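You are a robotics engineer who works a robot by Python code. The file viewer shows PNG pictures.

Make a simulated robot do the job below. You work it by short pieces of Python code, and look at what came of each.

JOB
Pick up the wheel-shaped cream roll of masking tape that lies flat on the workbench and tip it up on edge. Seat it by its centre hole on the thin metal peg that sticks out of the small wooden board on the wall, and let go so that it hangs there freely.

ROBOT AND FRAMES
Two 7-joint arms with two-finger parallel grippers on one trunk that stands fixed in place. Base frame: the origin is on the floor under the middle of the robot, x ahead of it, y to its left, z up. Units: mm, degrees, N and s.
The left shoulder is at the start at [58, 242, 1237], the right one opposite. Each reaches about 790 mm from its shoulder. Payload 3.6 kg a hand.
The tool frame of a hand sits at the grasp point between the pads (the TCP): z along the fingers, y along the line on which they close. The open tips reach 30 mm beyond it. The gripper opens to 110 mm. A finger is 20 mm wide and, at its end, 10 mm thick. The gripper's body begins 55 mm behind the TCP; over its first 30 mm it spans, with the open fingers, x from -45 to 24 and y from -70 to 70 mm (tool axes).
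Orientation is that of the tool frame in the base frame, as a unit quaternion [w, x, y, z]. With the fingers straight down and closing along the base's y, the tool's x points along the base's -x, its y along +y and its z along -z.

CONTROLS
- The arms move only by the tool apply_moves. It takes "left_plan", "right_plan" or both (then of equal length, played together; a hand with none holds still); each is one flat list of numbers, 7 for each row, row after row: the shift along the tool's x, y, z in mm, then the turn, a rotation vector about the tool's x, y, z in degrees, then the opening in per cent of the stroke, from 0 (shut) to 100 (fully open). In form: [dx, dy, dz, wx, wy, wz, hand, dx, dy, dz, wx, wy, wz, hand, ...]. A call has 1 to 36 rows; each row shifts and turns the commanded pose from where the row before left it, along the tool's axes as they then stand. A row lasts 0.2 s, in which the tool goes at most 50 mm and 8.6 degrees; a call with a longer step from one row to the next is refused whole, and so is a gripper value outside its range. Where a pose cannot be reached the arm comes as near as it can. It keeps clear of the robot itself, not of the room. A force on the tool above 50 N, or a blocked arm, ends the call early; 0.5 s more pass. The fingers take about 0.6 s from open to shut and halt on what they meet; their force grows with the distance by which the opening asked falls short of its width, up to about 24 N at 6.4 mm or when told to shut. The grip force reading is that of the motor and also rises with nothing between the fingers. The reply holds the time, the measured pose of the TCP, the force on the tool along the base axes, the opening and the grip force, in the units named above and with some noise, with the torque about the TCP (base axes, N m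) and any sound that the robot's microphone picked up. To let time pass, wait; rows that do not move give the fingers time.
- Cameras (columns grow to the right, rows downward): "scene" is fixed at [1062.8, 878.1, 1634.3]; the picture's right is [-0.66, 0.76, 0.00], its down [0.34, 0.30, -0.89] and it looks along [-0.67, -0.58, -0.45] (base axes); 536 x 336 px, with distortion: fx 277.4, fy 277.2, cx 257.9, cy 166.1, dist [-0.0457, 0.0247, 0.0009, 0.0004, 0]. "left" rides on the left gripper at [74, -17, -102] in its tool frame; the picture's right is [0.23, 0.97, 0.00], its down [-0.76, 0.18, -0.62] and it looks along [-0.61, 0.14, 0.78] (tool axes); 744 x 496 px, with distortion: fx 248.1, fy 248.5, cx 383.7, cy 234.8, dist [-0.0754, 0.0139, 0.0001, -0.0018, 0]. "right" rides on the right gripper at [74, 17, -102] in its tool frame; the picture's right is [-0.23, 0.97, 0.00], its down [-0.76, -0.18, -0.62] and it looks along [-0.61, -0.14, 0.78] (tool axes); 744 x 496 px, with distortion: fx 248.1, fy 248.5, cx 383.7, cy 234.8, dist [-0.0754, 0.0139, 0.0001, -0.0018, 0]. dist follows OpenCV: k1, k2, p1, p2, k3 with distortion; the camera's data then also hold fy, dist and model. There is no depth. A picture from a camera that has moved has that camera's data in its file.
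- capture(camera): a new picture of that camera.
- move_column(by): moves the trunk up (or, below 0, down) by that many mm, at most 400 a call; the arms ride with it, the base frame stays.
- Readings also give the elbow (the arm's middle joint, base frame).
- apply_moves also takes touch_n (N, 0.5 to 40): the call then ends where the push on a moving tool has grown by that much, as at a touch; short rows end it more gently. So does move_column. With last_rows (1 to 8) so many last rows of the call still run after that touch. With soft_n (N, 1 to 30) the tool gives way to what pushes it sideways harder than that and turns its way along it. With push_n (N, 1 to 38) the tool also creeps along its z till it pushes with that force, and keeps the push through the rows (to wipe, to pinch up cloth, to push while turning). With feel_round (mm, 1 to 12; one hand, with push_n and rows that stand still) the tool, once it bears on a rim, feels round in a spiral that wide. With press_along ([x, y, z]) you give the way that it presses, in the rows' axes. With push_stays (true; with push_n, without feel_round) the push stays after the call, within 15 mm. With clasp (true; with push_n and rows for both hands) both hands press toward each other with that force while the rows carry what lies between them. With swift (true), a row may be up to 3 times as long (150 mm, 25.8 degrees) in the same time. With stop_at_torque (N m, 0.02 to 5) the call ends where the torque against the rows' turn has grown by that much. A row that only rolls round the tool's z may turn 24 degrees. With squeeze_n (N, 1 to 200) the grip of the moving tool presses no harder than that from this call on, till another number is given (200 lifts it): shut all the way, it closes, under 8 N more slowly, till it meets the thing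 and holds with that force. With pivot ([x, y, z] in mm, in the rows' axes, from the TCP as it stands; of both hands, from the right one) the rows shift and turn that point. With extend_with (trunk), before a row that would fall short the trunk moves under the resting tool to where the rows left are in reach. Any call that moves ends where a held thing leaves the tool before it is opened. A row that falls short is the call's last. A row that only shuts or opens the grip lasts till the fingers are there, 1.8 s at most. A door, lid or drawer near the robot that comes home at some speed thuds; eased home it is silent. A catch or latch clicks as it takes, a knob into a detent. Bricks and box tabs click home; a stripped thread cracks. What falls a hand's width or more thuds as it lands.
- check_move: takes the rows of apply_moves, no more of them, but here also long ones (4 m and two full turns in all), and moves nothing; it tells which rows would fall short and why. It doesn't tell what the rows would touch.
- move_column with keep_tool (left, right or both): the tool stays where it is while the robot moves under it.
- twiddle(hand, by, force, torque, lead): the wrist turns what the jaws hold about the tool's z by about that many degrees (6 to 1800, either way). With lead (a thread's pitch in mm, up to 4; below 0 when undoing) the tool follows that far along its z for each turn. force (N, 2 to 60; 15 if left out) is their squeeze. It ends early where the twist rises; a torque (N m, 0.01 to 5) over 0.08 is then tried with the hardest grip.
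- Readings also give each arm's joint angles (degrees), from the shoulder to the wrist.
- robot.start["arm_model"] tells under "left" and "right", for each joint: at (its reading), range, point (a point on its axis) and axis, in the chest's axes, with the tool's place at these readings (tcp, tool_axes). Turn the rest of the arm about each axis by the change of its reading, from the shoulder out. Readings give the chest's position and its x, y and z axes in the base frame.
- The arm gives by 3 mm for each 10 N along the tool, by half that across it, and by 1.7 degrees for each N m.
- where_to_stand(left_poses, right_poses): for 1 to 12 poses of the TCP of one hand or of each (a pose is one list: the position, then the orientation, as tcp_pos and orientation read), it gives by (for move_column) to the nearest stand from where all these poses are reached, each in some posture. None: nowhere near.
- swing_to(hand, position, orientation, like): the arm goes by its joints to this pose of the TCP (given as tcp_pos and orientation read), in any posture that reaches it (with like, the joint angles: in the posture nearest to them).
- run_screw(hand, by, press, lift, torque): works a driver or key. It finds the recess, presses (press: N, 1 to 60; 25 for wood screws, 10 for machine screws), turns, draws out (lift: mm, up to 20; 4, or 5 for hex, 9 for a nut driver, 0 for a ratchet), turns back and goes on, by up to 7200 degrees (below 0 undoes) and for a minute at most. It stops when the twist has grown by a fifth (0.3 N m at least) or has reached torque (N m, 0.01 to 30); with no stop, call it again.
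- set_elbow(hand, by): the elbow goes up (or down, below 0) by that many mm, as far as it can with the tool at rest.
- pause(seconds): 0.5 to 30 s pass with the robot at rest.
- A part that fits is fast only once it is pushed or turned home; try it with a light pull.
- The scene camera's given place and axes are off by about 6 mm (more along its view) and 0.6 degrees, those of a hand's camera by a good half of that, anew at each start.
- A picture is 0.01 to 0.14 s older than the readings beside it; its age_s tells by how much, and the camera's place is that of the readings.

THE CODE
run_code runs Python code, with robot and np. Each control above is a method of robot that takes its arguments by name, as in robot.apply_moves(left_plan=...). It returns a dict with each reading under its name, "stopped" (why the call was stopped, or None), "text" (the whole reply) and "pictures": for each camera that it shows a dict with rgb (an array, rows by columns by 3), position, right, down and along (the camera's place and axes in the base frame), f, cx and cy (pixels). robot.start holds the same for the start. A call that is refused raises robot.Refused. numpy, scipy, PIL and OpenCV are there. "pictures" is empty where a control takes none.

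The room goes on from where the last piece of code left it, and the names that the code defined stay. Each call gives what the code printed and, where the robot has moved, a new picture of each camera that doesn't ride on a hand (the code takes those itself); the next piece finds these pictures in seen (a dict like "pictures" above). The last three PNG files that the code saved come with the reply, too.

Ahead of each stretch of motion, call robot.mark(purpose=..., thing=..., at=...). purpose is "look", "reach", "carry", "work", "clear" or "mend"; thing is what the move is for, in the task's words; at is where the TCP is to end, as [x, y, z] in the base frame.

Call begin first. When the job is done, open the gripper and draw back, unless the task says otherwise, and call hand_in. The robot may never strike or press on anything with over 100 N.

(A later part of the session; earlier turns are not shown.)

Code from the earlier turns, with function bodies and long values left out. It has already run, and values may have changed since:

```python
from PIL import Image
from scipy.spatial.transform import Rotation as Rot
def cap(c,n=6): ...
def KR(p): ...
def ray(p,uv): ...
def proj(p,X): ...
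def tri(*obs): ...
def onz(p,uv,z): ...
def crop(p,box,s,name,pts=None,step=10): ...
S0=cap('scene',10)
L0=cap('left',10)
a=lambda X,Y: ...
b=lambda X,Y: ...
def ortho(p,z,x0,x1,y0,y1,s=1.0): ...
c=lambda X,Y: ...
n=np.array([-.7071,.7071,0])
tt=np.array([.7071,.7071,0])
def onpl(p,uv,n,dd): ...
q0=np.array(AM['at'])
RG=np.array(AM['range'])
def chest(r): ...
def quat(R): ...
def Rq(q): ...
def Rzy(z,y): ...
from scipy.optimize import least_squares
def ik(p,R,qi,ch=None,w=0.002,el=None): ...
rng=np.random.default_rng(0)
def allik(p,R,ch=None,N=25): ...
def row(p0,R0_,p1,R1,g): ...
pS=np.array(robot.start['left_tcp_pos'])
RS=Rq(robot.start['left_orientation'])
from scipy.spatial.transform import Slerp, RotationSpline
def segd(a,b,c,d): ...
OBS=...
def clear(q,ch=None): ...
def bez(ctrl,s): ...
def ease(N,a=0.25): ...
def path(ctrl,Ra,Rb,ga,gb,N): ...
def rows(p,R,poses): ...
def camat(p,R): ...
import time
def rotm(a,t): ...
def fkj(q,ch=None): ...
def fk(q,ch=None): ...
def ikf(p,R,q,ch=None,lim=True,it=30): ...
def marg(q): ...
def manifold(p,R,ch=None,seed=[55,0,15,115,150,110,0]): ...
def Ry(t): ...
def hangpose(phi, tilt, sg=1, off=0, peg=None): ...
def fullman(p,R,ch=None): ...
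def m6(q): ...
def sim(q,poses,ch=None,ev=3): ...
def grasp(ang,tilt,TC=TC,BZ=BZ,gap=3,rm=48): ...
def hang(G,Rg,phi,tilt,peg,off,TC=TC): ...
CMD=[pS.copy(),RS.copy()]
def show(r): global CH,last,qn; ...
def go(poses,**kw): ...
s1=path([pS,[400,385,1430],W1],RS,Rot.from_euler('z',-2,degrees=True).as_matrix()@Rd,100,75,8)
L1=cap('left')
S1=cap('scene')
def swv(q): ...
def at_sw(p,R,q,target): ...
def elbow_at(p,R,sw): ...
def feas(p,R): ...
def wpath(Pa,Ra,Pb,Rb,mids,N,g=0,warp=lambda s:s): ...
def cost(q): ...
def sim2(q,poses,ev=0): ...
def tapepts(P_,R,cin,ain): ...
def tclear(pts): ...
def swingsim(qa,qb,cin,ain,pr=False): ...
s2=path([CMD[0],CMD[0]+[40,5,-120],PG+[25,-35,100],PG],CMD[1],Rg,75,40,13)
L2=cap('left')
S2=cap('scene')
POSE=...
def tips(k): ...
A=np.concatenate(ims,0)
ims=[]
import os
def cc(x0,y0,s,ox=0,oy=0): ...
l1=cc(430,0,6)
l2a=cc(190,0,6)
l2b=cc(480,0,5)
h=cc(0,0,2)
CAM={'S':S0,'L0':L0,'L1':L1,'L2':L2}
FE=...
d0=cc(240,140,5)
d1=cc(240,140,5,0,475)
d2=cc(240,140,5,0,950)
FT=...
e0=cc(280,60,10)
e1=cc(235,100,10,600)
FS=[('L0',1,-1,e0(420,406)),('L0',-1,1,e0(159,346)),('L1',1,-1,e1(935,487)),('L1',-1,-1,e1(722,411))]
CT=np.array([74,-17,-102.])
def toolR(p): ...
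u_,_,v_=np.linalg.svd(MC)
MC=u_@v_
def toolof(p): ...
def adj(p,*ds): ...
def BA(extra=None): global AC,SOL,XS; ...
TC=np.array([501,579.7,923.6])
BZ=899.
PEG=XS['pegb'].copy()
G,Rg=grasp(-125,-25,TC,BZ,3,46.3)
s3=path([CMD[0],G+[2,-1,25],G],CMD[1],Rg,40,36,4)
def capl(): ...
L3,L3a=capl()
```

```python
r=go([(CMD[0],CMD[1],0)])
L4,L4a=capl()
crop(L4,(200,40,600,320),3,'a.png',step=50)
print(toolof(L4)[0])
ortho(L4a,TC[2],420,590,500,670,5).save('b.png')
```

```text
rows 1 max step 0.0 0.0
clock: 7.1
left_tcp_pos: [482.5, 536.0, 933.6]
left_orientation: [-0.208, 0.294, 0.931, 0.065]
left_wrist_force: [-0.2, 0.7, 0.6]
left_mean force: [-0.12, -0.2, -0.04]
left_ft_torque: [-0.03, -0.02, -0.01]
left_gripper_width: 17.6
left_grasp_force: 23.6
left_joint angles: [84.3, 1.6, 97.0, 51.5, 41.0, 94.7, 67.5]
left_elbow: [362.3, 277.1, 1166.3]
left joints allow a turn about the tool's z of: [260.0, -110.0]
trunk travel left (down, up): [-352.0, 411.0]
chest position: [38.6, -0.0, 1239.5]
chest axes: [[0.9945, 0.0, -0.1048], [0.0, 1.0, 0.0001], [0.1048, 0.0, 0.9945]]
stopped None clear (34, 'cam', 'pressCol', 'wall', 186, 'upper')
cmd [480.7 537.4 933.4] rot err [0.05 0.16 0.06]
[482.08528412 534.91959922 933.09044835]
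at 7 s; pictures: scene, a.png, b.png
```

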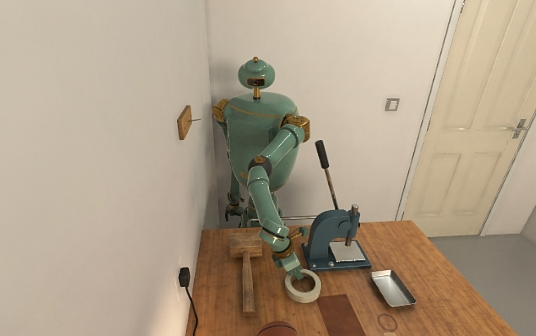

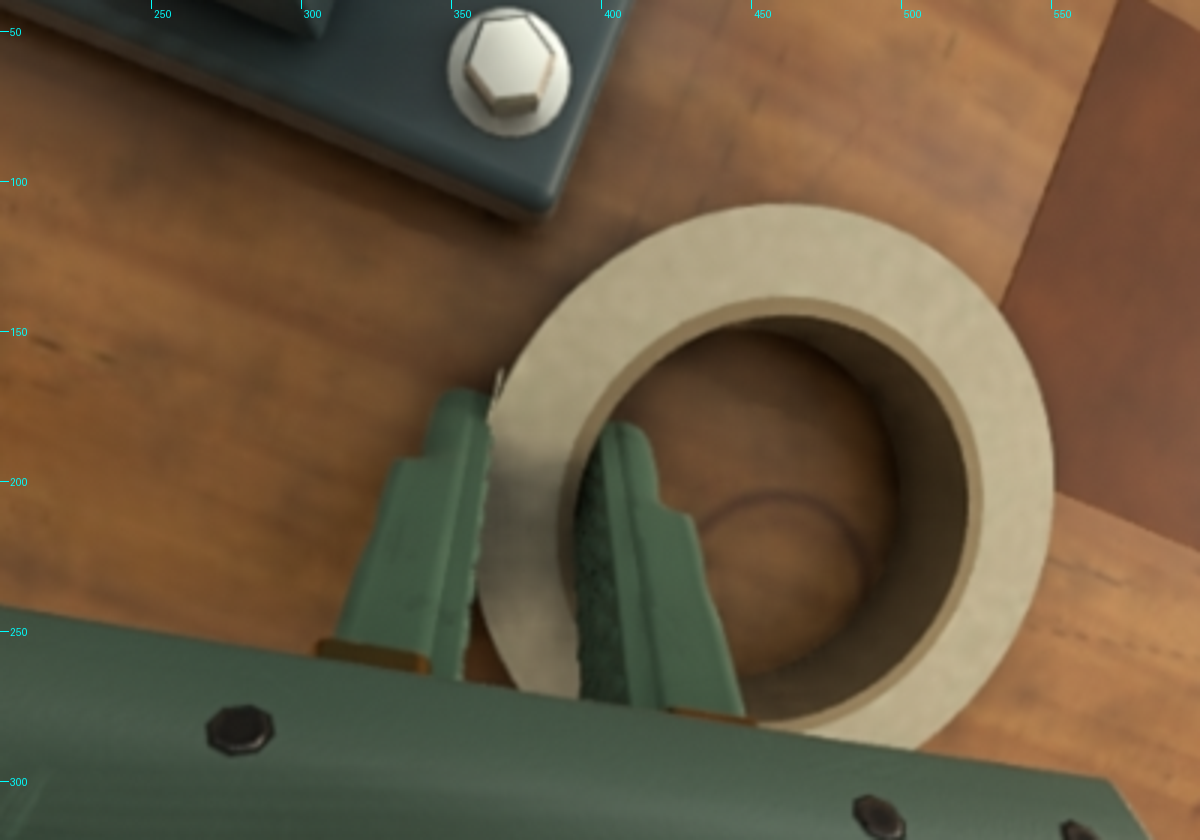

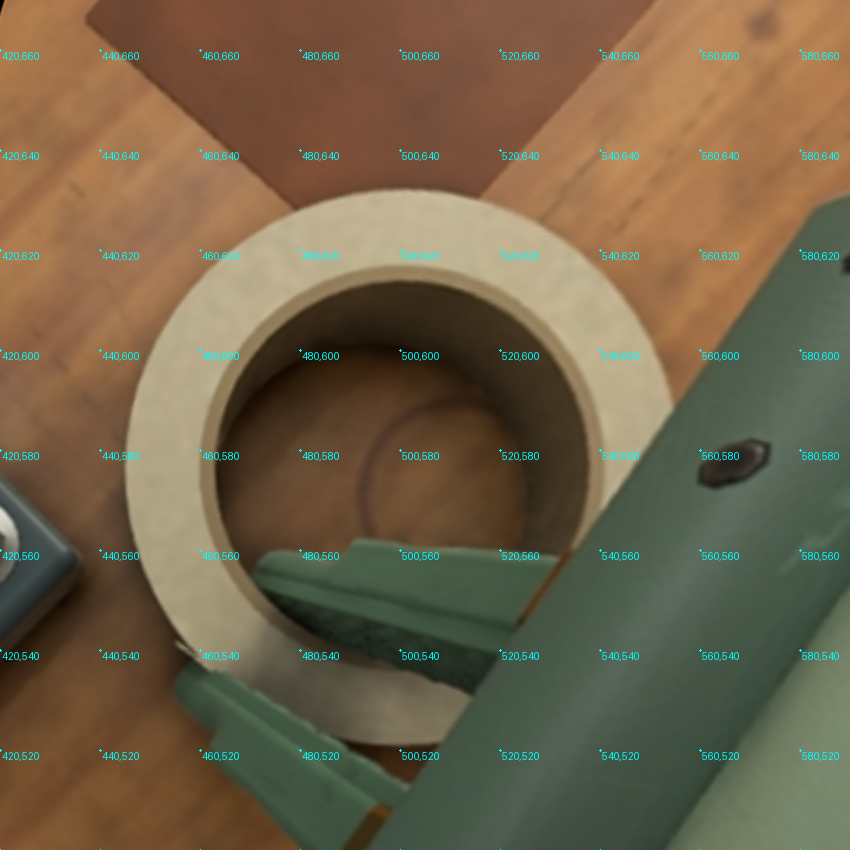

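```python
pT,RT=toolof(L4)
cin=RT.T@(np.array([500.5,576.5,923.6-12.3])-pT);ain=RT.T@[0,0,-1];print(cin,ain)
def sim3(q,poses,zone=25,gain=.15,ev=0,full=True):
    worst=(999,);mm=999;ee=0;mx=0;tr=0
    def cost(q):
        m=np.minimum(q-RG[:,0],RG[:,1]-q);return np.sum(np.maximum(0,zone-m)**2)
    for i,(p,R,g) in enumerate(poses):
        qp=q.copy();q,e=ikf(p,R,q,it=12)
        for k in range(2):
            if cost(q)==0 or gain==0: break
            v=np.linalg.svd(fkj(q)[2])[2][-1];gr=(cost(q+.1*v)-cost(q-.1*v))/.2
            q,e=ikf(p,R,q-v*np.clip(gr*gain,-4,4),it=12)
        if full: c_=clear(q);worst=min(worst,c_)
        mm=min(mm,marg(q));ee=max(ee,e);mx=max(mx,np.abs(q-qp).max());tr+=np.linalg.norm(q-qp)
        if ev and (i%ev==0 or i==len(poses)-1): print(p.round(),q.round().astype(int),round(swv(q)),round(e,1),c_,tclear(tapepts(p,R,cin,ain)))
    return q,worst[:3],round(mm,1),round(ee),round(mx),round(tr)
q1=np.array([135.7,-13.1,96.5,58.9,-1.7,146.2,69.5]);q2=np.array([89.7,-0.1,96.1,52.5,35.2,100.1,64.9])
for zone,gain in[(0,0),(15,.1),(20,.1),(25,.05),(25,.15),(40,.02),(60,.01)]:
    print(zone,gain,[round(swv(sim3(qa,s,zone,gain)[0]),1) for qa,s in((q0,s1),(q1,s2),(q2,s3))])
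print('real',swv(q1),swv(q2),swv(qn))
def hang2(phi,off,dz=-22,pitch=0):
    d=tt*np.cos(np.radians(phi))+np.array([0,0,np.sin(np.radians(phi))])
    R=rotm(tt,np.radians(pitch))@Rzy(-n,d)@Rzy(ain,[0,1,0]).T
    return PEG+[0,0,dz]+n*(14+off)-R@cin,R
for phi in(55,65,75):
    H0,Rh=hang2(phi,70);print(phi,H0.round(),feas(H0,Rh),feas(hang2(phi,0,-34)[0],Rh))
    for pw in(.6,1,1.5):
      for m1 in([50,20,-90],[30,-20,-200]):
        s4=wpath(G,Rg,H0,Rh,[np.array([0,-20,90]),np.array(m1)],20,warp=lambda s:s**pw)
        print('  ',pw,m1,[(round(swv(o[0])),)+o[1:] for o in(sim3(qn,s4,0,0),sim3(qn,s4,22,.1))])
```

```text
[-1.31214612 44.66175413 23.37650787] [-0.42507931  0.00164185  0.90515462]
0 0 [np.float64(93.6), np.float64(92.9), np.float64(91.8)]
15 0.1 [np.float64(95.8), np.float64(93.2), np.float64(91.8)]
20 0.1 [np.float64(97.4), np.float64(93.8), np.float64(91.8)]
25 0.05 [np.float64(95.4), np.float64(94.5), np.float64(91.8)]
25 0.15 [np.float64(104.5), np.float64(98.1), np.float64(91.9)]
40 0.02 [np.float64(94.5), np.float64(96.0), np.float64(91.9)]
60 0.01 [np.float64(94.2), np.float64(94.0), np.float64(91.2)]
real 107.38731964313905 92.86494753644696 91.11817059693004
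55 [ 496.  248. 1336.] ([5, 10, 15, 20], 12, (52, 'fing', 'peg')) ([5, 10, 15, 20, 25, 30, 35], 15, (28, 'body', 'peg'))
   0.6 [50, 20, -90] [(149, (34, 'cam', 'pressCol'), np.float64(0.5), 9, 10, 196), (149, (34, 'cam', 'pressCol'), np.float64(-0.6), 9, 9, 192)]
   0.6 [30, -20, -200] [(149, (34, 'cam', 'pressCol'), np.float64(0.5), 9, 10, 211), (149, (34, 'cam', 'pressCol'), np.float64(-0.3), 9, 10, 209)]
   1 [50, 20, -90] [(149, (32, 'cam', 'pressCol'), np.float64(0.5), 9, 12, 187), (149, (32, 'cam', 'pressCol'), np.float64(-0.6), 9, 10, 184)]
   1 [30, -20, -200] [(149, (32, 'cam', 'pressCol'), np.float64(0.5), 9, 10, 200), (149, (32, 'cam', 'pressCol'), np.float64(-0.3), 9, 10, 199)]
   1.5 [50, 20, -90] [(149, (32, 'cam', 'pressCol'), np.float64(0.5), 9, 13, 192), (149, (32, 'cam', 'pressCol'), np.float64(-0.6), 9, 13, 191)]
   1.5 [30, -20, -200] [(149, (32, 'cam', 'pressCol'), np.float64(0.5), 9, 17, 208), (149, (32, 'cam', 'pressCol'), np.float64(-0.3), 9, 15, 206)]
65 [ 500.  252. 1330.] ([10, 15, 20, 25, 30, 35], 14, (54, 'fing', 'peg')) ([5, 10, 15, 20, 25, 30], 12, (32, 'body', 'peg'))
   0.6 [50, 20, -90] [(150, (35, 'cam', 'pressCol'), np.float64(0.5), 2, 11, 208), (150, (35, 'cam', 'pressCol'), np.float64(-0.5), 2, 11, 206)]
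   0.6 [30, -20, -200] [(150, (35, 'cam', 'pressCol'), np.float64(0.5), 2, 12, 223), (150, (35, 'cam', 'pressCol'), np.float64(0.4), 2, 12, 221)]
   1 [50, 20, -90] [(150, (32, 'cam', 'pressCol'), np.float64(0.5), 2, 12, 198), (150, (32, 'cam', 'pressCol'), np.float64(-0.5), 2, 10, 197)]
   1 [30, -20, -200] [(150, (32, 'cam', 'pressCol'), np.float64(0.5), 2, 12, 211), (150, (32, 'cam', 'pressCol'), np.float64(0.4), 2, 12, 211)]
   1.5 [50, 20, -90] [(150, (32, 'cam', 'pressCol'), np.float64(0.5), 2, 12, 204), (150, (32, 'cam', 'pressCol'), np.float64(-0.7), 2, 13, 203)]
   1.5 [30, -20, -200] [(150, (32, 'cam', 'pressCol'), np.float64(0.5), 2, 17, 220), (150, (32, 'cam', 'pressCol'), np.float64(0.4), 2, 16, 219)]
75 [ 505.  257. 1326.] ([15, 20, 25, 30, 35, 40, 45], 13, (55, 'fing', 'peg')) ([10, 15, 20, 25, 30], 8, (36, 'body', 'peg'))
   0.6 [50, 20, -90] [(149, (35, 'cam', 'pressCol'), np.float64(0.5), 0, 12, 222), (147, (35, 'cam', 'pressCol'), np.float64(-0.6), 0, 12, 222)]
   0.6 [30, -20, -200] [(149, (35, 'cam', 'pressCol'), np.float64(0.5), 0, 13, 238), (147, (35, 'cam', 'pressCol'), np.float64(-0.6), 0, 13, 238)]
   1 [50, 20, -90] [(149, (32, 'cam', 'pressCol'), np.float64(0.5), 0, 12, 212), (147, (32, 'cam', 'pressCol'), np.float64(-0.6), 0, 11, 213)]
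   1 [30, -20, -200] [(149, (32, 'cam', 'pressCol'), np.float64(0.5), 0, 14, 225), (149, (32, 'cam', 'pressCol'), np.float64(-0.6), 0, 15, 227)]
   1.5 [50, 20, -90] [(150, (32, 'cam', 'pressCol'), np.float64(0.5), 0, 13, 218), (149, (32, 'cam', 'pressCol'), np.float64(-0.6), 0, 13, 219)]
   1.5 [30, -20, -200] [(149, (32, 'cam', 'pressCol'), np.float64(0.5), 0, 17, 234), (149, (32, 'cam', 'pressCol'), np.float64(-0.6), 0, 16, 235)]
at 7 s; pictures: none, as the robot has not moved
```

```python
res=[]
for phi in(58,65):
  H0,Rh=hang2(phi,72,-12)
  ms=[x for x in manifold(H0,Rh,None,[55,0,15,115,150,130,50]) if x[5]>0 and x[4]>0]
  qb=max(ms,key=marg);print(phi,qb.round(),swv(qb))
  for dW in([0,-30,90],[0,-60,80],[-10,-90,90],[-20,-120,100],[-40,-140,110],[-40,-110,70],[-70,-150,80]):
    for fr in(0,.2,.4):
        R=Slerp([0,1],Rot.from_matrix([Rg,Rh]))(fr).as_matrix();M=G-190*Rg[:,2]+dW+190*R[:,2]
        s4=path([G,G+[0,0,70],M],Rg,R,0,0,8);qa=sim3(qn,s4,15,.1)[0]
        print('  ',dW,fr,M.round(),qa.round().astype(int),round(swv(qa)),swingsim(qa,qb,cin,ain))
```

```text
58 [ 65.   5.  14. 128. 153. 150.  54.] 10.458811632657728
   [0, -30, 90] 0 [ 481.  507. 1023.] [ 94  -7  95  65  33 100  59] 94 (155, 568, (-19, 'fore', 'lever'), (27, 'pressCol'))
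   [0, -30, 90] 0.2 [ 547.  502. 1010.] [96 -7 99 65 55 84 55] 98 (170, 606, (-25, 'fore', 'lever'), (51, 'peg'))
   [0, -30, 90] 0.4 [ 612.  484. 1019.] [100  -6 105  65  75  73  44] 105 (194, 645, (-35, 'fore', 'lever'), (51, 'peg'))
   [0, -60, 80] 0 [ 481.  477. 1013.] [ 93 -12  96  70  35  99  60] 94 (162, 569, (-15, 'fore', 'lever'), (25, 'pressCol'))
   [0, -60, 80] 0.2 [ 547.  472. 1000.] [ 96 -12 100  70  56  83  56] 98 (179, 606, (-22, 'fore', 'lever'), (51, 'peg'))
   [0, -60, 80] 0.4 [ 612.  454. 1009.] [ 99 -11 106  70  77  71  45] 104 (202, 645, (-33, 'fore', 'lever'), (51, 'peg'))
   [-10, -90, 90] 0 [ 471.  447. 1023.] [ 95 -18  96  77  34  99  59] 95 (167, 558, (-12, 'fore', 'lever'), (24, 'pressCol'))
   [-10, -90, 90] 0.2 [ 537.  442. 1010.] [ 97 -18 100  77  56  83  55] 98 (184, 592, (-19, 'fore', 'lever'), (51, 'peg'))
   [-10, -90, 90] 0.4 [ 602.  424. 1019.] [101 -17 106  77  77  71  44] 105 (207, 631, (-32, 'fore', 'lever'), (51, 'peg'))
   [-20, -120, 100] 0 [ 461.  417. 1033.] [106 -22 112  84  26  88  68] 110 (199, 610, (-36, 'fore', 'lever'), (2, 'pressCol'))
   [-20, -120, 100] 0.2 [ 527.  412. 1020.] [106 -22 111  84  50  75  60] 109 (212, 632, (-35, 'fore', 'lever'), (50, 'mallet'))
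   [-20, -120, 100] 0.4 [ 592.  394. 1029.] [105 -22 110  83  76  69  44] 108 (218, 633, (-31, 'fore', 'lever'), (51, 'peg'))
   [-40, -140, 110] 0 [ 441.  397. 1043.] [118 -22 127  91  18  77  78] 124 (233, 680, (-63, 'fore', 'lever'), (-34, 'pressCol'))
   [-40, -140, 110] 0.2 [ 507.  392. 1030.] [118 -22 127  91  43  62  67] 124 (251, 712, (-63, 'fore', 'lever'), (20, 'pressCol'))
   [-40, -140, 110] 0.4 [ 572.  374. 1039.] [118 -22 127  91  71  55  46] 124 (268, 729, (-63, 'fore', 'lever'), (51, 'peg'))
   [-40, -110, 70] 0 [ 441.  427. 1003.] [104 -22 113  88  31  82  68] 110 (207, 642, (-42, 'fore', 'lever'), (-22, 'pressCol'))
   [-40, -110, 70] 0.2 [507. 422. 990.] [103 -22 112  88  56  71  56] 109 (218, 657, (-40, 'fore', 'lever'), (28, 'mallet'))
   [-40, -110, 70] 0.4 [572. 404. 999.] [102 -22 110  88  82  68  38] 107 (221, 652, (-36, 'fore', 'lever'), (49, 'bench'))
   [-70, -150, 80] 0 [ 411.  387. 1013.] [121 -22 135  99  20  65  84] 130 (259, 746, (-64, 'wrist', 'lever'), (-38, 'pressCol'))
   [-70, -150, 80] 0.2 [ 477.  382. 1000.] [121 -22 134  99  47  51  67] 130 (278, 778, (-61, 'wrist', 'lever'), (-17, 'pressCol'))
   [-70, -150, 80] 0.4 [ 542.  364. 1009.] [121 -22 135  99  79  47  39] 130 (294, 792, (-62, 'wrist', 'lever'), (29, 'mallet'))
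65 [ 64.  -1.  18. 129. 146. 150.  39.] 18.09117912739315
   [0, -30, 90] 0 [ 481.  507. 1023.] [ 94  -7  95  65  33 100  59] 94 (128, 523, (-8, 'fore', 'lever'), (28, 'pressCol'))
   [0, -30, 90] 0.2 [ 550.  506. 1011.] [96 -7 99 65 56 83 55] 98 (139, 557, (-13, 'fore', 'lever'), (51, 'peg'))
   [0, -30, 90] 0.4 [ 617.  491. 1022.] [ 99  -6 105  65  77  70  43] 104 (161, 593, (-22, 'fore', 'lever'), (51, 'peg'))
   [0, -60, 80] 0 [ 481.  477. 1013.] [ 93 -12  96  70  35  99  60] 94 (136, 523, (-3, 'fore', 'lever'), (26, 'pressCol'))
   [0, -60, 80] 0.2 [ 550.  476. 1001.] [ 95 -12  99  70  57  82  56] 98 (147, 557, (-8, 'fore', 'lever'), (51, 'peg'))
   [0, -60, 80] 0.4 [ 617.  461. 1012.] [ 99 -11 105  70  79  68  44] 104 (170, 593, (-18, 'fore', 'lever'), (51, 'peg'))
   [-10, -90, 90] 0 [ 471.  447. 1023.] [ 95 -18  96  77  34  99  59] 95 (142, 511, (0, 'fore', 'lever'), (27, 'pressCol'))
   [-10, -90, 90] 0.2 [ 540.  446. 1011.] [ 97 -18 100  77  57  82  55] 98 (154, 541, (-6, 'fore', 'lever'), (51, 'peg'))
   [-10, -90, 90] 0.4 [ 607.  431. 1022.] [101 -17 106  77  79  69  43] 104 (176, 577, (-17, 'fore', 'lever'), (51, 'peg'))
   [-20, -120, 100] 0 [ 461.  417. 1033.] [106 -22 112  84  26  88  68] 110 (170, 557, (-22, 'fore', 'lever'), (4, 'pressCol'))
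   [-20, -120, 100] 0.2 [ 530.  416. 1021.] [106 -22 111  84  51  73  60] 109 (180, 577, (-21, 'fore', 'lever'), (51, 'peg'))
   [-20, -120, 100] 0.4 [ 597.  401. 1032.] [105 -22 110  83  78  66  43] 108 (188, 579, (-18, 'fore', 'lever'), (51, 'peg'))
   [-40, -140, 110] 0 [ 441.  397. 1043.] [118 -22 127  91  18  77  78] 124 (202, 621, (-45, 'fore', 'lever'), (-30, 'pressCol'))
   [-40, -140, 110] 0.2 [ 510.  396. 1031.] [118 -22 127  91  43  61  67] 124 (217, 650, (-45, 'fore', 'lever'), (21, 'pressCol'))
   [-40, -140, 110] 0.4 [ 577.  381. 1042.] [118 -22 127  91  72  53  44] 124 (236, 665, (-45, 'fore', 'lever'), (51, 'peg'))
   [-40, -110, 70] 0 [ 441.  427. 1003.] [104 -22 113  88  31  82  68] 110 (179, 588, (-27, 'fore', 'lever'), (-17, 'pressCol'))
   [-40, -110, 70] 0.2 [510. 426. 991.] [103 -22 112  88  57  69  56] 109 (187, 602, (-24, 'fore', 'lever'), (33, 'mallet'))
   [-40, -110, 70] 0.4 [ 577.  411. 1002.] [102 -22 110  88  84  65  37] 107 (192, 597, (-22, 'fore', 'lever'), (51, 'peg'))
   [-70, -150, 80] 0 [ 411.  387. 1013.] [121 -22 135  99  20  65  84] 130 (227, 684, (-51, 'fore', 'lever'), (-37, 'pressCol'))
   [-70, -150, 80] 0.2 [ 480.  386. 1001.] [121 -22 134  99  47  49  67] 130 (245, 714, (-51, 'fore', 'lever'), (-14, 'pressCol'))
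   [-70, -150, 80] 0.4 [ 547.  371. 1012.] [121 -22 135  99  81  44  37] 130 (263, 725, (-51, 'fore', 'lever'), (38, 'mallet'))
at 7 s; pictures: none, as the robot has not moved
```

```python
def cpath(x,phi,N=20,off=72):
    H0,Rh=hang2(phi,off,-12)
    Wa=G-190*Rg[:,2];Wb=H0-190*Rh[:,2];rv=Rot.from_matrix(Rh@Rg.T).as_rotvec()
    out=[]
    for s in ease(N):
        R=Rot.from_rotvec(bez([0*rv,0*rv,rv/3+x[:3],2*rv/3+x[3:6],rv],s)).as_matrix()@Rg
        W=bez([Wa,Wa+[5,-5,70],Wa+(Wb-Wa)*.35+x[6:9]*100,Wa+(Wb-Wa)*.68+x[9:12]*100,Wb],s)
        out.append((W+190*R[:,2],R,0))
    return out
def fast(q,poses):
    Q=[q];ee=0
    for p,R,g in poses:
        q,e=ikf(p,R,q,it=8);Q.append(q);ee=max(ee,e)
    return np.array(Q),ee
def score(x):
    ps=cpath(x,65,14);Q,ee=fast(qn,ps)
    Pp=np.array([G]+[p[0] for p in ps]);Ln=np.linalg.norm(np.diff(Pp,axis=0),axis=1).sum()
    Rs=[Rg]+[p[1] for p in ps];ang=sum(np.degrees(np.arccos(np.clip((np.trace(A.T@B)-1)/2,-1,1))) for A,B in zip(Rs,Rs[1:]))
    sw=np.array([swv(q) for q in Q[[4,6,8,14]]])
    Wn=max(((p-190*R[:,2])@n) for p,R,g in ps[:11])
    low=max(0,G[2]+40-Pp[4:,2].min())
    mm=min(marg(q) for q in Q)
    return Ln/5+ang/2+ee*3+sw[:3].mean()*1.5+(sw[3]>80)*100+3*max(0,Wn+20)+3*low+4*max(0,8-mm)
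t0=time.time();mu=np.zeros(12);sg=np.ones(12)*.5
for it in range(22):
    Xs=mu+sg*rng.normal(size=(50,12));sc=np.array([score(x) for x in Xs]);el=Xs[np.argsort(sc)[:10]]
    sg=.6*sg+.4*np.sqrt(((el-mu)**2).mean(0));mu=el.mean(0)
    if time.time()-t0>50:break
print(it,score(mu),mu.round(2))
ps=cpath(mu,65);print(sim3(qn,ps,15,.1,ev=2));rows(G,Rg,ps)
print([p[1][:,2].round(2).tolist() for p in ps[::2]])
```

```text
21 268.34771109839187 [ 0.85 -0.15  0.03  1.    0.31  0.22  0.13 -4.66  1.5  -0.93 -2.36  0.46]
[481. 537. 935.] [84  1 97 53 41 94 67] 91 0.0 (32, 'cam', 'pressCol', 'wall', 184, 'upper') (2, 'bench')
[483. 529. 952.] [86 -2 97 57 41 93 65] 92 0.0 (41, 'cam', 'pressTop', 'wall', 170, 'upper') (18, 'bench')
[490. 490. 993.] [ 90 -14  94  73  45  87  64] 91 0.0 (54, 'body', 'mallet', 'wall', 123, 'upper') (52, 'pressCol')
[ 499.  419. 1055.] [123 -22 135  92  14  49 102] 131 0.0 (64, 'fing', 'mallet', 'wall', 112, 'upper') (73, 'mallet')
[ 502.  351. 1125.] [138 -22 146  95  -4  41 119] 141 55.5 (83, 'fore', 'peg', 'wall', 93, 'fore') (124, 'mallet')
[ 499.  301. 1188.] [148 -22 146 100   7  29 107] 143 118.8 (71, 'fore', 'peg', 'wall', 120, 'fore') (86, 'wall')
[ 496.  276. 1234.] [161 -22 146 119  95  19  13] 146 132.2 (67, 'cam', 'lever', 'wall', 173, 'body') (66, 'wall')
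[ 499.  270. 1268.] [168 -22 146 128 115  43 -25] 149 91.2 (71, 'cam', 'lever', 'wall', 152, 'fing') (60, 'peg')
[ 503.  261. 1305.] [170 -22 146 129 107  67 -31] 150 35.4 (89, 'fing', 'peg', 'wall', 107, 'fing') (24, 'peg')
[ 500.  254. 1336.] [170 -22 145 129 101  83 -35] 149 9.1 (53, 'fing', 'peg', 'wall', 86, 'fing') (46, 'peg')
[ 499.  253. 1340.] [170 -22 144 128  99  86 -35] 149 6.5 (49, 'fing', 'peg', 'wall', 85, 'fing') (51, 'peg')
(array([169.5       , -22.5       , 144.45058111, 128.36009645,
        98.8362855 ,  85.92225397, -34.99028174]), (32, 'cam', 'pressCol'), np.float64(0.5), 133, 63, 406)
rows 20 max step 49.7 12.7
[[-0.35, 0.24, -0.91], [-0.33, 0.26, -0.91], [-0.25, 0.35, -0.9], [-0.07, 0.51, -0.86], [0.15, 0.64, -0.75], [0.39, 0.67, -0.63], [0.63, 0.57, -0.53], [0.85, 0.29, -0.45], [0.94, -0.1, -0.32], [0.92, -0.34, -0.2]]
at 7 s; pictures: none, as the robot has not moved
```

```python
qg=ikf(G,Rg,qn)[0]
for sw in(15,30,45):
  qs=at_sw(G,Rg,qg,sw);print(sw,qs.round(),fk(qs)[0][3].round(),clear(qs))
  for phi in(60,70):
    H0,Rh=hang2(phi,72,-12);H1,_=hang2(phi,0,-25)
    for pw,m1 in((1,[50,20,-90]),(.8,[50,20,-90]),(1,[60,20,-150])):
        s4=wpath(G,Rg,H0,Rh,[np.array([0,-20,110]),np.array(m1)],20,warp=lambda s:s**pw)+path([H0,H1],Rh,Rh,0,0,3)
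        print('  ',phi,pw,m1,[(round(swv(o[0])),)+o[1:] for o in(sim3(qs,s4,0,0),sim3(qs,s4,18,.3))])
```

```text
15 [ 57.  15.  30.  53.  84. 143.  47.] [ 304.  337. 1069.] (31, 'cam', 'pressCol', 'wall', 209, 'fore')
   60 1 [50, 20, -90] [(33, (30, 'body', 'peg'), np.float64(0.5), 15, 30, 223), (19, (30, 'body', 'peg'), np.float64(0.5), 15, 35, 230)]
   60 0.8 [50, 20, -90] [(33, (30, 'body', 'peg'), np.float64(0.5), 0, 11, 164), (18, (30, 'body', 'peg'), np.float64(4.2), 0, 8, 170)]
   60 1 [60, 20, -150] [(33, (30, 'body', 'peg'), np.float64(0.5), 0, 11, 159), (19, (30, 'body', 'peg'), np.float64(3.4), 0, 8, 162)]
   70 1 [50, 20, -90] [(32, (32, 'cam', 'pressCol'), np.float64(0.5), 0, 12, 153), (24, (32, 'cam', 'pressCol'), np.float64(7.4), 0, 10, 151)]
   70 0.8 [50, 20, -90] [(32, (33, 'body', 'peg'), np.float64(0.5), 0, 10, 160), (24, (33, 'body', 'peg'), np.float64(7.8), 0, 9, 158)]
   70 1 [60, 20, -150] [(32, (32, 'cam', 'pressCol'), np.float64(0.5), 0, 10, 152), (24, (32, 'cam', 'pressCol'), np.float64(7.8), 0, 9, 149)]
30 [ 61.  10.  43.  53.  76. 134.  49.] [ 318.  315. 1079.] (31, 'cam', 'pressCol', 'wall', 209, 'fore')
   60 1 [50, 20, -90] [(33, (30, 'body', 'peg'), np.float64(0.5), 15, 30, 217), (19, (30, 'body', 'peg'), np.float64(0.5), 15, 35, 229)]
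   60 0.8 [50, 20, -90] [(33, (30, 'body', 'peg'), np.float64(0.5), 13, 29, 222), (18, (30, 'body', 'peg'), np.float64(1.2), 0, 15, 197)]
   60 1 [60, 20, -150] [(33, (30, 'body', 'peg'), np.float64(0.5), 9, 28, 213), (19, (30, 'body', 'peg'), np.float64(2.1), 0, 9, 183)]
   70 1 [50, 20, -90] [(33, (32, 'cam', 'pressCol'), np.float64(0.5), 0, 15, 188), (25, (32, 'cam', 'pressCol'), np.float64(6.9), 0, 10, 167)]
   70 0.8 [50, 20, -90] [(33, (33, 'body', 'peg'), np.float64(0.5), 0, 15, 187), (24, (33, 'body', 'peg'), np.float64(7.5), 0, 10, 170)]
   70 1 [60, 20, -150] [(33, (32, 'cam', 'pressCol'), np.float64(0.5), 0, 15, 182), (24, (32, 'cam', 'pressCol'), np.float64(7.5), 0, 10, 161)]
45 [ 66.   6.  56.  53.  68. 123.  52.] [ 332.  297. 1095.] (31, 'cam', 'pressCol', 'wall', 209, 'fore')
   60 1 [50, 20, -90] [(33, (30, 'body', 'peg'), np.float64(0.5), 15, 30, 234), (19, (30, 'body', 'peg'), np.float64(0.5), 15, 35, 237)]
   60 0.8 [50, 20, -90] [(33, (30, 'body', 'peg'), np.float64(0.5), 13, 29, 234), (19, (30, 'body', 'peg'), np.float64(0.5), 6, 33, 243)]
   60 1 [60, 20, -150] [(33, (30, 'body', 'peg'), np.float64(0.5), 9, 28, 229), (20, (30, 'body', 'peg'), np.float64(0.5), 9, 32, 238)]
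   70 1 [50, 20, -90] [(33, (32, 'cam', 'pressCol'), np.float64(0.5), 0, 15, 205), (26, (32, 'cam', 'pressCol'), np.float64(6.1), 0, 10, 188)]
   70 0.8 [50, 20, -90] [(33, (33, 'body', 'peg'), np.float64(0.5), 0, 15, 213), (25, (33, 'body', 'peg'), np.float64(6.9), 0, 10, 190)]
   70 1 [60, 20, -150] [(33, (32, 'cam', 'pressCol'), np.float64(0.5), 0, 15, 203), (24, (32, 'cam', 'pressCol'), np.float64(6.2), 0, 10, 180)]
at 7 s; pictures: none, as the robot has not moved
```

```python
PHI=68
Hf,Rh=hang2(PHI,0,-34)
robot.mark(purpose='carry',thing='roll of masking tape',at=[float(x) for x in Hf.round()])
LF=G+[6,-8,55]
r=go(path([G,G+[0,0,30],LF],Rg,Rg,0,0,4))
L5,L5a=capl()
crop(L5,(200,40,600,320),3,'a.png',step=50)
for sw in(10,20,30):
    qs=at_sw(LF,Rg,qn,sw);print(sw,qs.round(),fk(qs)[0][3].round(),clear(qs))
```

```text
rows 4 max step 19.0 0.0
clock: 8.3
left_tcp_pos: [489.8, 529.5, 987.8]
left_orientation: [-0.208, 0.293, 0.931, 0.064]
left_wrist_force: [-0.5, 0.6, -1.4]
left_ft_torque: [-0.03, 0.0, -0.04]
left_gripper_width: 17.6
left_grasp_force: 24.3
left_joint angles: [90.9, -1.0, 97.2, 56.0, 34.5, 98.5, 63.4]
left_elbow: [368.3, 264.1, 1206.2]
left joints allow a turn about the tool's z of: [260.0, -140.0]
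trunk travel left (down, up): [-352.0, 411.0]
chest position: [39.0, 0.2, 1238.7]
chest axes: [[0.9944, 0.0, -0.1055], [0.0, 1.0, -0.0001], [0.1055, 0.0001, 0.9944]]
stopped None clear (48, 'fing', 'pressCol', 'wall', 171, 'upper')
cmd [486.7 529.4 988.4] rot err [ 0.18  0.14 -0.02]
10 [ 59.  17.  24.  57.  63. 170.  22.] [ 312.  343. 1082.] (46, 'fing', 'pressCol', 'wall', 199, 'fore')
20 [ 62.  13.  32.  57.  65. 156.  31.] [ 321.  325. 1087.] (46, 'fing', 'pressCol', 'wall', 199, 'fore')
30 [ 65.   9.  41.  57.  63. 146.  36.] [ 330.  309. 1096.] (46, 'fing', 'pressCol', 'wall', 199, 'fore')
at 8 s; pictures: scene, a.png
```

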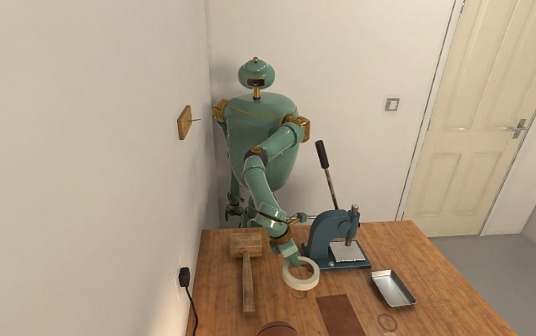

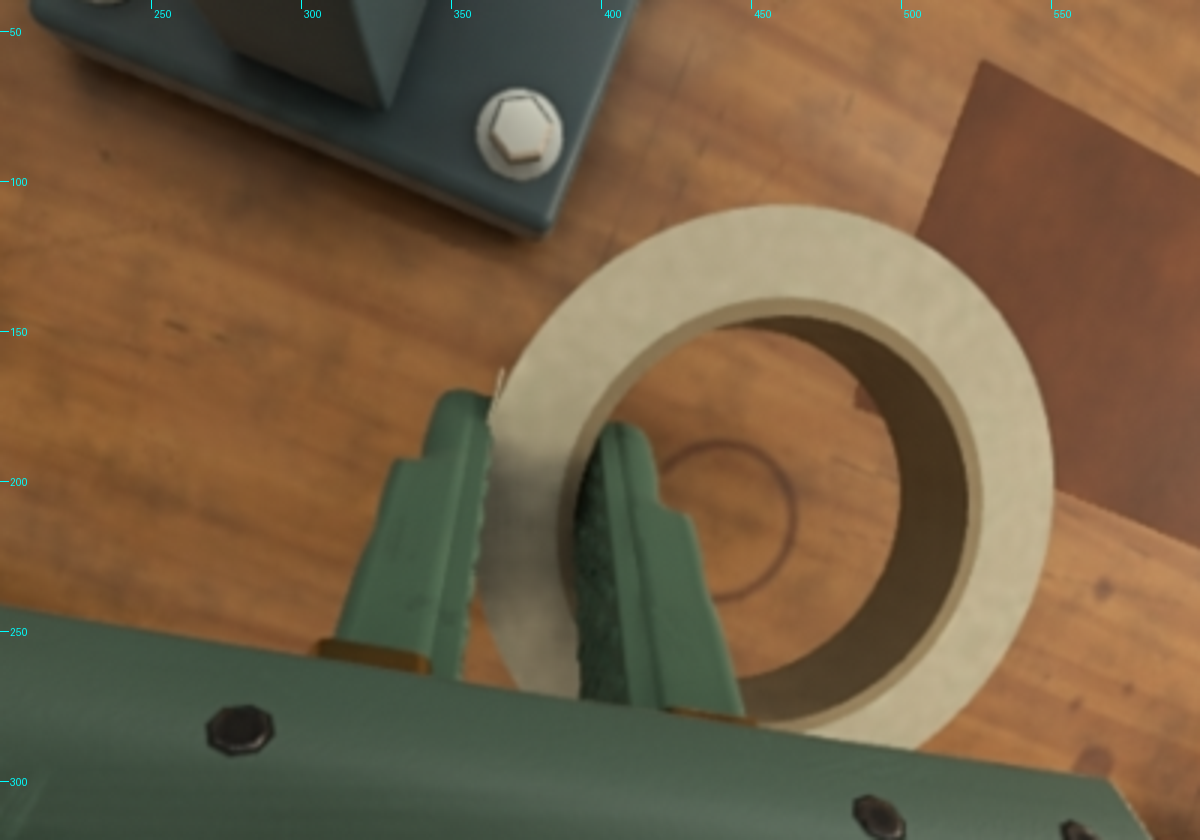

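```python
H0,Rh=hang2(PHI,68,-14);H1,_=hang2(PHI,0,-25)
for sw in(22,30):
  qs=at_sw(LF,Rg,qn,sw)
  for pw,m0,m1 in((1,[-10,-30,40],[50,20,-90]),(1,[-20,-40,25],[60,20,-120]),(1,[-30,-40,15],[50,20,-130])):
        s4=wpath(LF,Rg,H0,Rh,[np.array(m0),np.array(m1)],20,warp=lambda s:s**pw)+path([H0,H1],Rh,Rh,0,0,3)
        print('  ',sw,m0,m1,[(round(swv(o[0])),)+o[1:] for o in(sim3(qs,s4,0,0),sim3(qs,s4,18,.3))])
s4=wpath(LF,Rg,H0,Rh,[np.array([-20,-40,25]),np.array([45,25,-120])],20)
print(sim3(at_sw(LF,Rg,qn,24),s4,18,.3,ev=1));_=rows(LF,Rg,s4)
```

```text
22 [-10, -30, 40] [50, 20, -90] [(32, (32, 'body', 'peg'), np.float64(0.5), 0, 12, 158), (24, (32, 'body', 'peg'), np.float64(7.8), 0, 9, 166)]
   22 [-20, -40, 25] [60, 20, -120] [(32, (32, 'body', 'peg'), np.float64(0.5), 0, 10, 157), (23, (32, 'body', 'peg'), np.float64(8.3), 0, 9, 162)]
   22 [-30, -40, 15] [50, 20, -130] [(32, (32, 'body', 'peg'), np.float64(0.5), 0, 10, 158), (23, (32, 'body', 'peg'), np.float64(8.3), 0, 9, 163)]
   30 [-10, -30, 40] [50, 20, -90] [(33, (32, 'body', 'peg'), np.float64(0.5), 0, 15, 173), (24, (32, 'body', 'peg'), np.float64(7.7), 0, 9, 163)]
   30 [-20, -40, 25] [60, 20, -120] [(33, (32, 'body', 'peg'), np.float64(0.5), 0, 15, 171), (23, (32, 'body', 'peg'), np.float64(8.2), 0, 9, 159)]
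   30 [-30, -40, 15] [50, 20, -130] [(33, (32, 'body', 'peg'), np.float64(0.5), 0, 15, 172), (23, (32, 'body', 'peg'), np.float64(8.2), 0, 9, 160)]
[489. 529. 988.] [ 63  10  38  58  65 149  35] 26 0.0 (48, 'fing', 'pressCol', 'wall', 199, 'fore') (49, 'pressCol')
[494. 527. 988.] [ 63  10  38  59  69 147  36] 26 0.0 (53, 'fing', 'pressCol', 'wall', 198, 'fore') (52, 'bench')
[502. 523. 987.] [ 62   9  37  61  74 145  37] 25 0.0 (57, 'cam', 'pressTop', 'wall', 197, 'fore') (50, 'bench')
[513. 517. 988.] [ 61   8  36  65  80 142  38] 24 0.0 (59, 'cam', 'pressTop', 'wall', 196, 'fore') (48, 'bench')
[524. 507. 992.] [ 59   7  35  70  86 139  38] 24 0.0 (61, 'cam', 'pressTop', 'wall', 196, 'fore') (50, 'bench')
[ 535.  493. 1001.] [ 57   4  36  77  92 137  37] 25 0.0 (63, 'cam', 'pressTop', 'wall', 197, 'fore') (55, 'bench')
[ 543.  476. 1012.] [ 56   2  36  83  98 135  35] 26 0.0 (67, 'cam', 'pressTop', 'wall', 200, 'fore') (66, 'bench')
[ 549.  458. 1028.] [ 55  -1  36  90 102 134  33] 27 0.0 (72, 'cam', 'pressTop', 'wall', 190, 'body') (80, 'bench')
[ 552.  438. 1047.] [ 54  -4  36  96 106 135  30] 29 0.0 (80, 'cam', 'pressTop', 'wall', 180, 'body') (100, 'bench')
[ 553.  416. 1070.] [ 54  -6  36 103 110 136  27] 29 0.0 (90, 'cam', 'pressTop', 'wall', 168, 'fing') (108, 'mallet')
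[ 552.  394. 1096.] [ 53  -7  34 109 113 139  24] 29 0.1 (93, 'fore', 'lever', 'wall', 152, 'fing') (108, 'wall')
[ 548.  371. 1126.] [ 53  -8  32 114 117 142  22] 28 0.0 (88, 'fore', 'lever', 'wall', 137, 'fing') (96, 'wall')
[ 543.  347. 1159.] [ 53  -9  30 119 120 146  21] 27 0.0 (86, 'fore', 'lever', 'wall', 123, 'fing') (86, 'wall')
[ 536.  324. 1194.] [ 54  -8  28 123 123 149  21] 26 0.1 (86, 'fore', 'lever', 'wall', 111, 'fing') (79, 'wall')
[ 528.  302. 1232.] [ 56  -8  26 126 127 151  22] 25 0.0 (89, 'fore', 'lever', 'wall', 100, 'fing') (74, 'wall')
[ 520.  283. 1269.] [ 58  -8  24 128 131 152  24] 25 0.0 (95, 'body', 'peg', 'wall', 92, 'fing') (54, 'peg')
[ 513.  269. 1298.] [ 61  -7  23 129 135 152  26] 24 0.1 (80, 'fing', 'peg', 'wall', 87, 'fing') (29, 'peg')
[ 507.  259. 1320.] [ 63  -7  22 129 138 151  28] 24 0.1 (60, 'fing', 'peg', 'wall', 83, 'fing') (33, 'peg')
[ 504.  254. 1333.] [ 64  -7  21 129 141 150  30] 24 0.0 (50, 'fing', 'peg', 'wall', 82, 'fing') (43, 'peg')
[ 503.  252. 1337.] [ 64  -6  21 129 142 149  32] 23 0.0 (47, 'fing', 'peg', 'wall', 81, 'fing') (46, 'peg')
(array([ 64.49131704,  -6.35027136,  20.81953358, 129.32770492,
       142.33655004, 149.40114869,  31.57083952]), (47, 'fing', 'peg'), np.float64(11.7), 0, 7, 135)
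rows 20 max step 45.0 7.5
at 8 s; pictures: none, as the robot has not moved
```

```python
r=robot.set_elbow(hand='left',by=-115);show(r);print(swv(qn))
s4=wpath(LF,Rg,H0,Rh,[np.array([-15,-35,50]),np.array([45,25,-120])],20)
print(sim3(qn,s4,18,.3,ev=3),sim3(qn,s4,0,0))
print(robot.check_move(left_plan=rows(LF,Rg,s4+path([H0,H1],Rh,Rh,0,0,3)+[(Hf,Rh,0)]))['text'])
```

```text
clock: 10.0
left_tcp_pos: [490.0, 529.4, 987.5]
left_orientation: [-0.208, 0.295, 0.93, 0.065]
left_wrist_force: [-0.2, 0.2, -1.0]
left_ft_torque: [-0.05, 0.02, -0.02]
left_gripper_width: 17.8
left_grasp_force: 24.0
left_joint angles: [63.5, 11.0, 36.2, 56.0, 64.8, 151.1, 34.1]
left_elbow: [325.9, 320.2, 1094.6]
trunk travel left (down, up): [-352.0, 411.0]
chest position: [38.8, 0.5, 1239.0]
chest axes: [[0.9944, -0.0001, -0.1052], [0.0001, 1.0, -0.0003], [0.1052, 0.0003, 0.9944]]
stopped None clear (48, 'fing', 'pressCol', 'wall', 197, 'fore')
24.81133628750514
[489. 529. 989.] [ 64  10  38  58  65 149  35] 27 0.1 (48, 'fing', 'pressCol', 'wall', 199, 'fore') (49, 'pressCol')
[514. 518. 995.] [ 62   8  36  65  79 142  37] 25 0.0 (62, 'cam', 'pressTop', 'wall', 196, 'fore') (55, 'bench')
[ 545.  478. 1023.] [ 58   2  36  83  96 136  34] 27 0.0 (72, 'cam', 'pressTop', 'wall', 200, 'fore') (77, 'bench')
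[ 555.  418. 1079.] [ 56  -6  36 102 108 137  25] 30 0.0 (95, 'cam', 'pressTop', 'wall', 168, 'fing') (117, 'mallet')
[ 544.  348. 1163.] [ 54  -9  31 118 118 147  20] 28 0.0 (84, 'fore', 'lever', 'wall', 123, 'fing') (86, 'wall')
[ 520.  283. 1269.] [ 59  -8  24 128 130 153  23] 25 0.0 (94, 'body', 'peg', 'wall', 92, 'fing') (54, 'peg')
[ 504.  254. 1333.] [ 64  -7  21 129 140 150  30] 24 0.1 (50, 'fing', 'peg', 'wall', 82, 'fing') (43, 'peg')
[ 503.  252. 1337.] [ 65  -7  21 129 142 150  31] 23 0.0 (47, 'fing', 'peg', 'wall', 81, 'fing') (46, 'peg')
(array([ 64.50877879,  -6.6377914 ,  20.93537691, 129.33181361,
       141.97197811, 149.51532099,  31.1705283 ]), (47, 'fing', 'peg'), np.float64(11.3), 0, 7, 133) (array([ 68.08904061, -14.64395235,  26.52454959, 129.330708  ,
       126.78193475, 158.0987269 ,  14.024117  ]), (47, 'fing', 'peg'), np.float64(5.9), 0, 7, 121)
rows 24 max step 44.0 7.5
every row is in reach
at 10 s; pictures: scene
```

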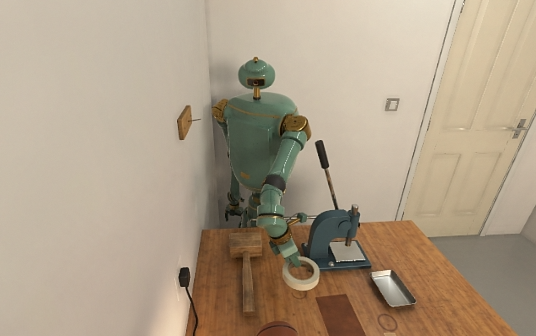

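```python
r=go(s4);print(swv(qn))
L6,L6a=capl();S6=cap('scene')
crop(L6,(200,40,650,340),3,'a.png',proj(L6a,[XS['pegb'],XS['pegt']]),step=50)
p6,R6=toolof(L6);print(p6,p6+R6@cin,R6@ain)
crop(S6,(160,80,340,200),7,'b.png')
```

```text
rows 20 max step 44.0 7.5
clock: 14.3
left_tcp_pos: [504.7, 251.4, 1338.2]
left_orientation: [0.591, 0.547, 0.53, 0.266]
left_wrist_force: [1.1, 0.2, -1.0]
left_ft_torque: [-0.03, 0.02, 0.01]
left_gripper_width: 17.9
left_grasp_force: 23.4
left_joint angles: [66.8, -11.1, 24.0, 128.7, 134.1, 153.8, 21.8]
left_elbow: [340.9, 194.3, 1109.7]
left joints allow a turn about the tool's z of: [230.0, -170.0]
trunk travel left (down, up): [-352.0, 411.0]
chest position: [38.8, -0.1, 1238.8]
chest axes: [[0.9944, 0.0, -0.1053], [0.0, 1.0, 0.0001], [0.1053, -0.0001, 0.9944]]
stopped None clear (44, 'fing', 'peg', 'wall', 79, 'fing')
cmd [ 503.3  251.9 1337.1] rot err [ 0.03 -0.17  0.22]
29.0917820246119
[ 504.97525778  249.55478769 1337.52408147] [ 537.7974403   251.36452693 1375.76390767] [ 0.70398179 -0.71021758 -0.0007966 ]
at 14 s; pictures: scene, a.png, b.png
```

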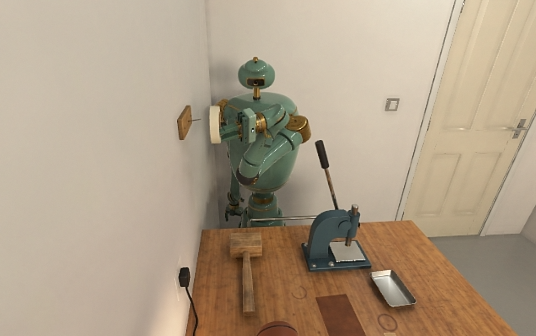

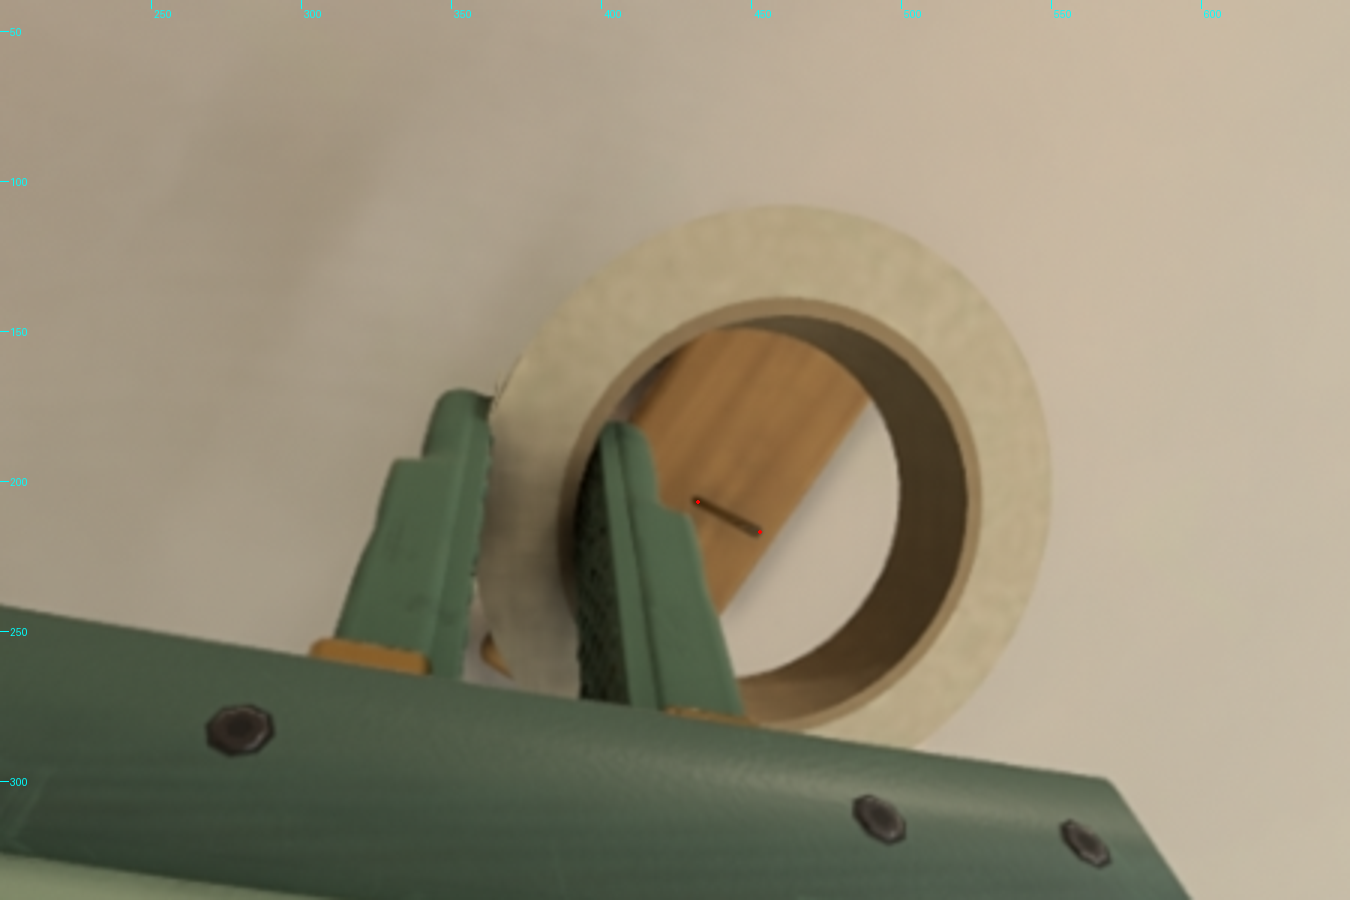

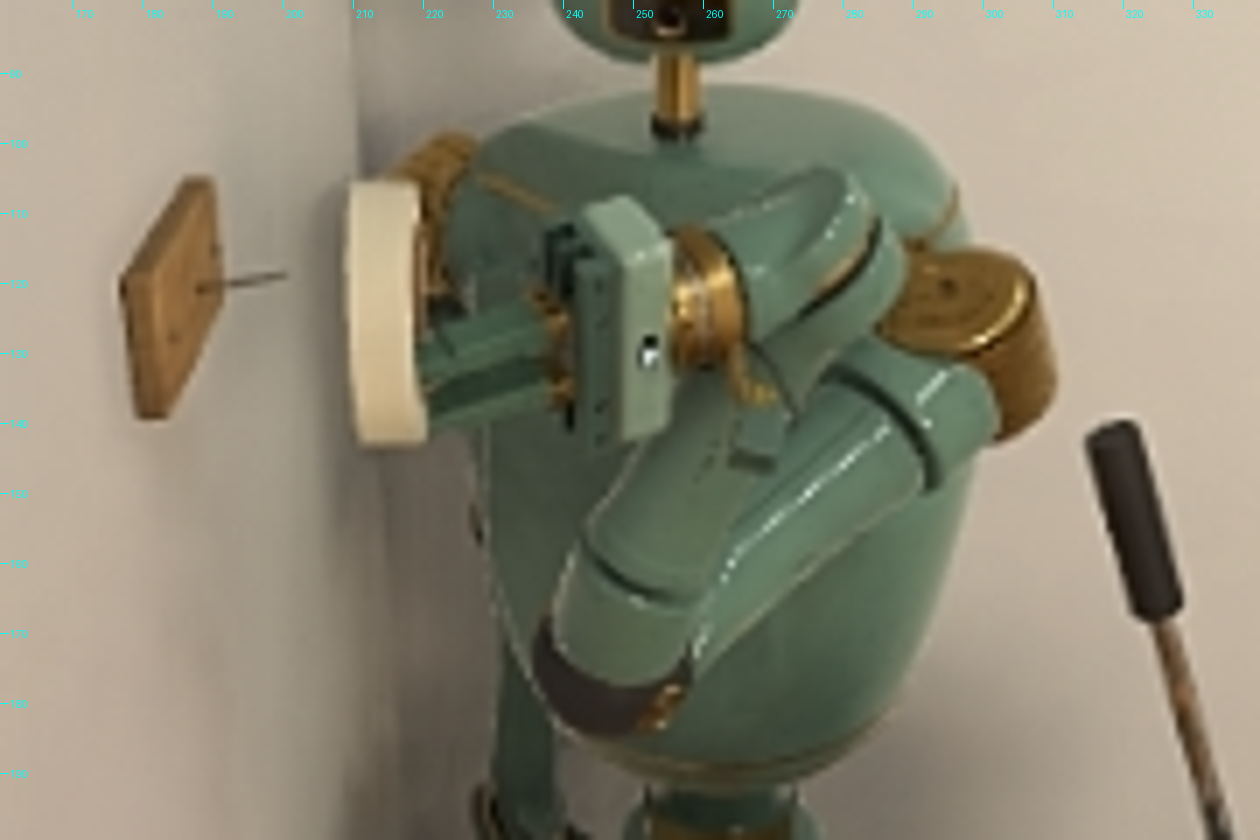

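```python
def rings(P_,R,rad,N=40):
    c_=P_+R@cin;a_=R@ain;e1=R[:,1];e2=np.cross(a_,e1);th=np.linspace(0,2*np.pi,N,endpoint=False)
    ring=rad*(np.cos(th)[:,None]*e1+np.sin(th)[:,None]*e2)
    return np.concatenate([c_+ring+12.3*a_,c_+ring-12.3*a_])
S6a=adj(S6,SOL[:6])
crop(S6,(170,95,240,155),14,'b.png',proj(S6a,np.concatenate([rings(p6,R6,55.6),[XS['pegb'],XS['pegt']]])))
crop(L6,(340,90,570,300),5,'a.png',proj(L6a,np.concatenate([rings(p6,R6,37.3),rings(p6,R6,55.6)[40:]])))
for pitch in(0,-6,6):
    H,R=hang2(PHI,6,-30,pitch);print(pitch,(R@ain).round(2),feas(H,R))
print((R6@ain).round(2))
```

```text
0 [ 0.71 -0.71 -0.  ] ([5, 10, 15, 20, 25, 30, 35], 12, (37, 'body', 'peg'))
-6 [ 0.7 -0.7  0.1] ([15, 20, 25, 30], 6, (39, 'fing', 'peg'))
6 [ 0.7 -0.7 -0.1] ([-5, 0, 5, 10, 15, 20, 25, 30, 35], 17, (34, 'body', 'peg'))
[ 0.7  -0.71 -0.  ]
at 14 s; pictures: b.png, a.png
```

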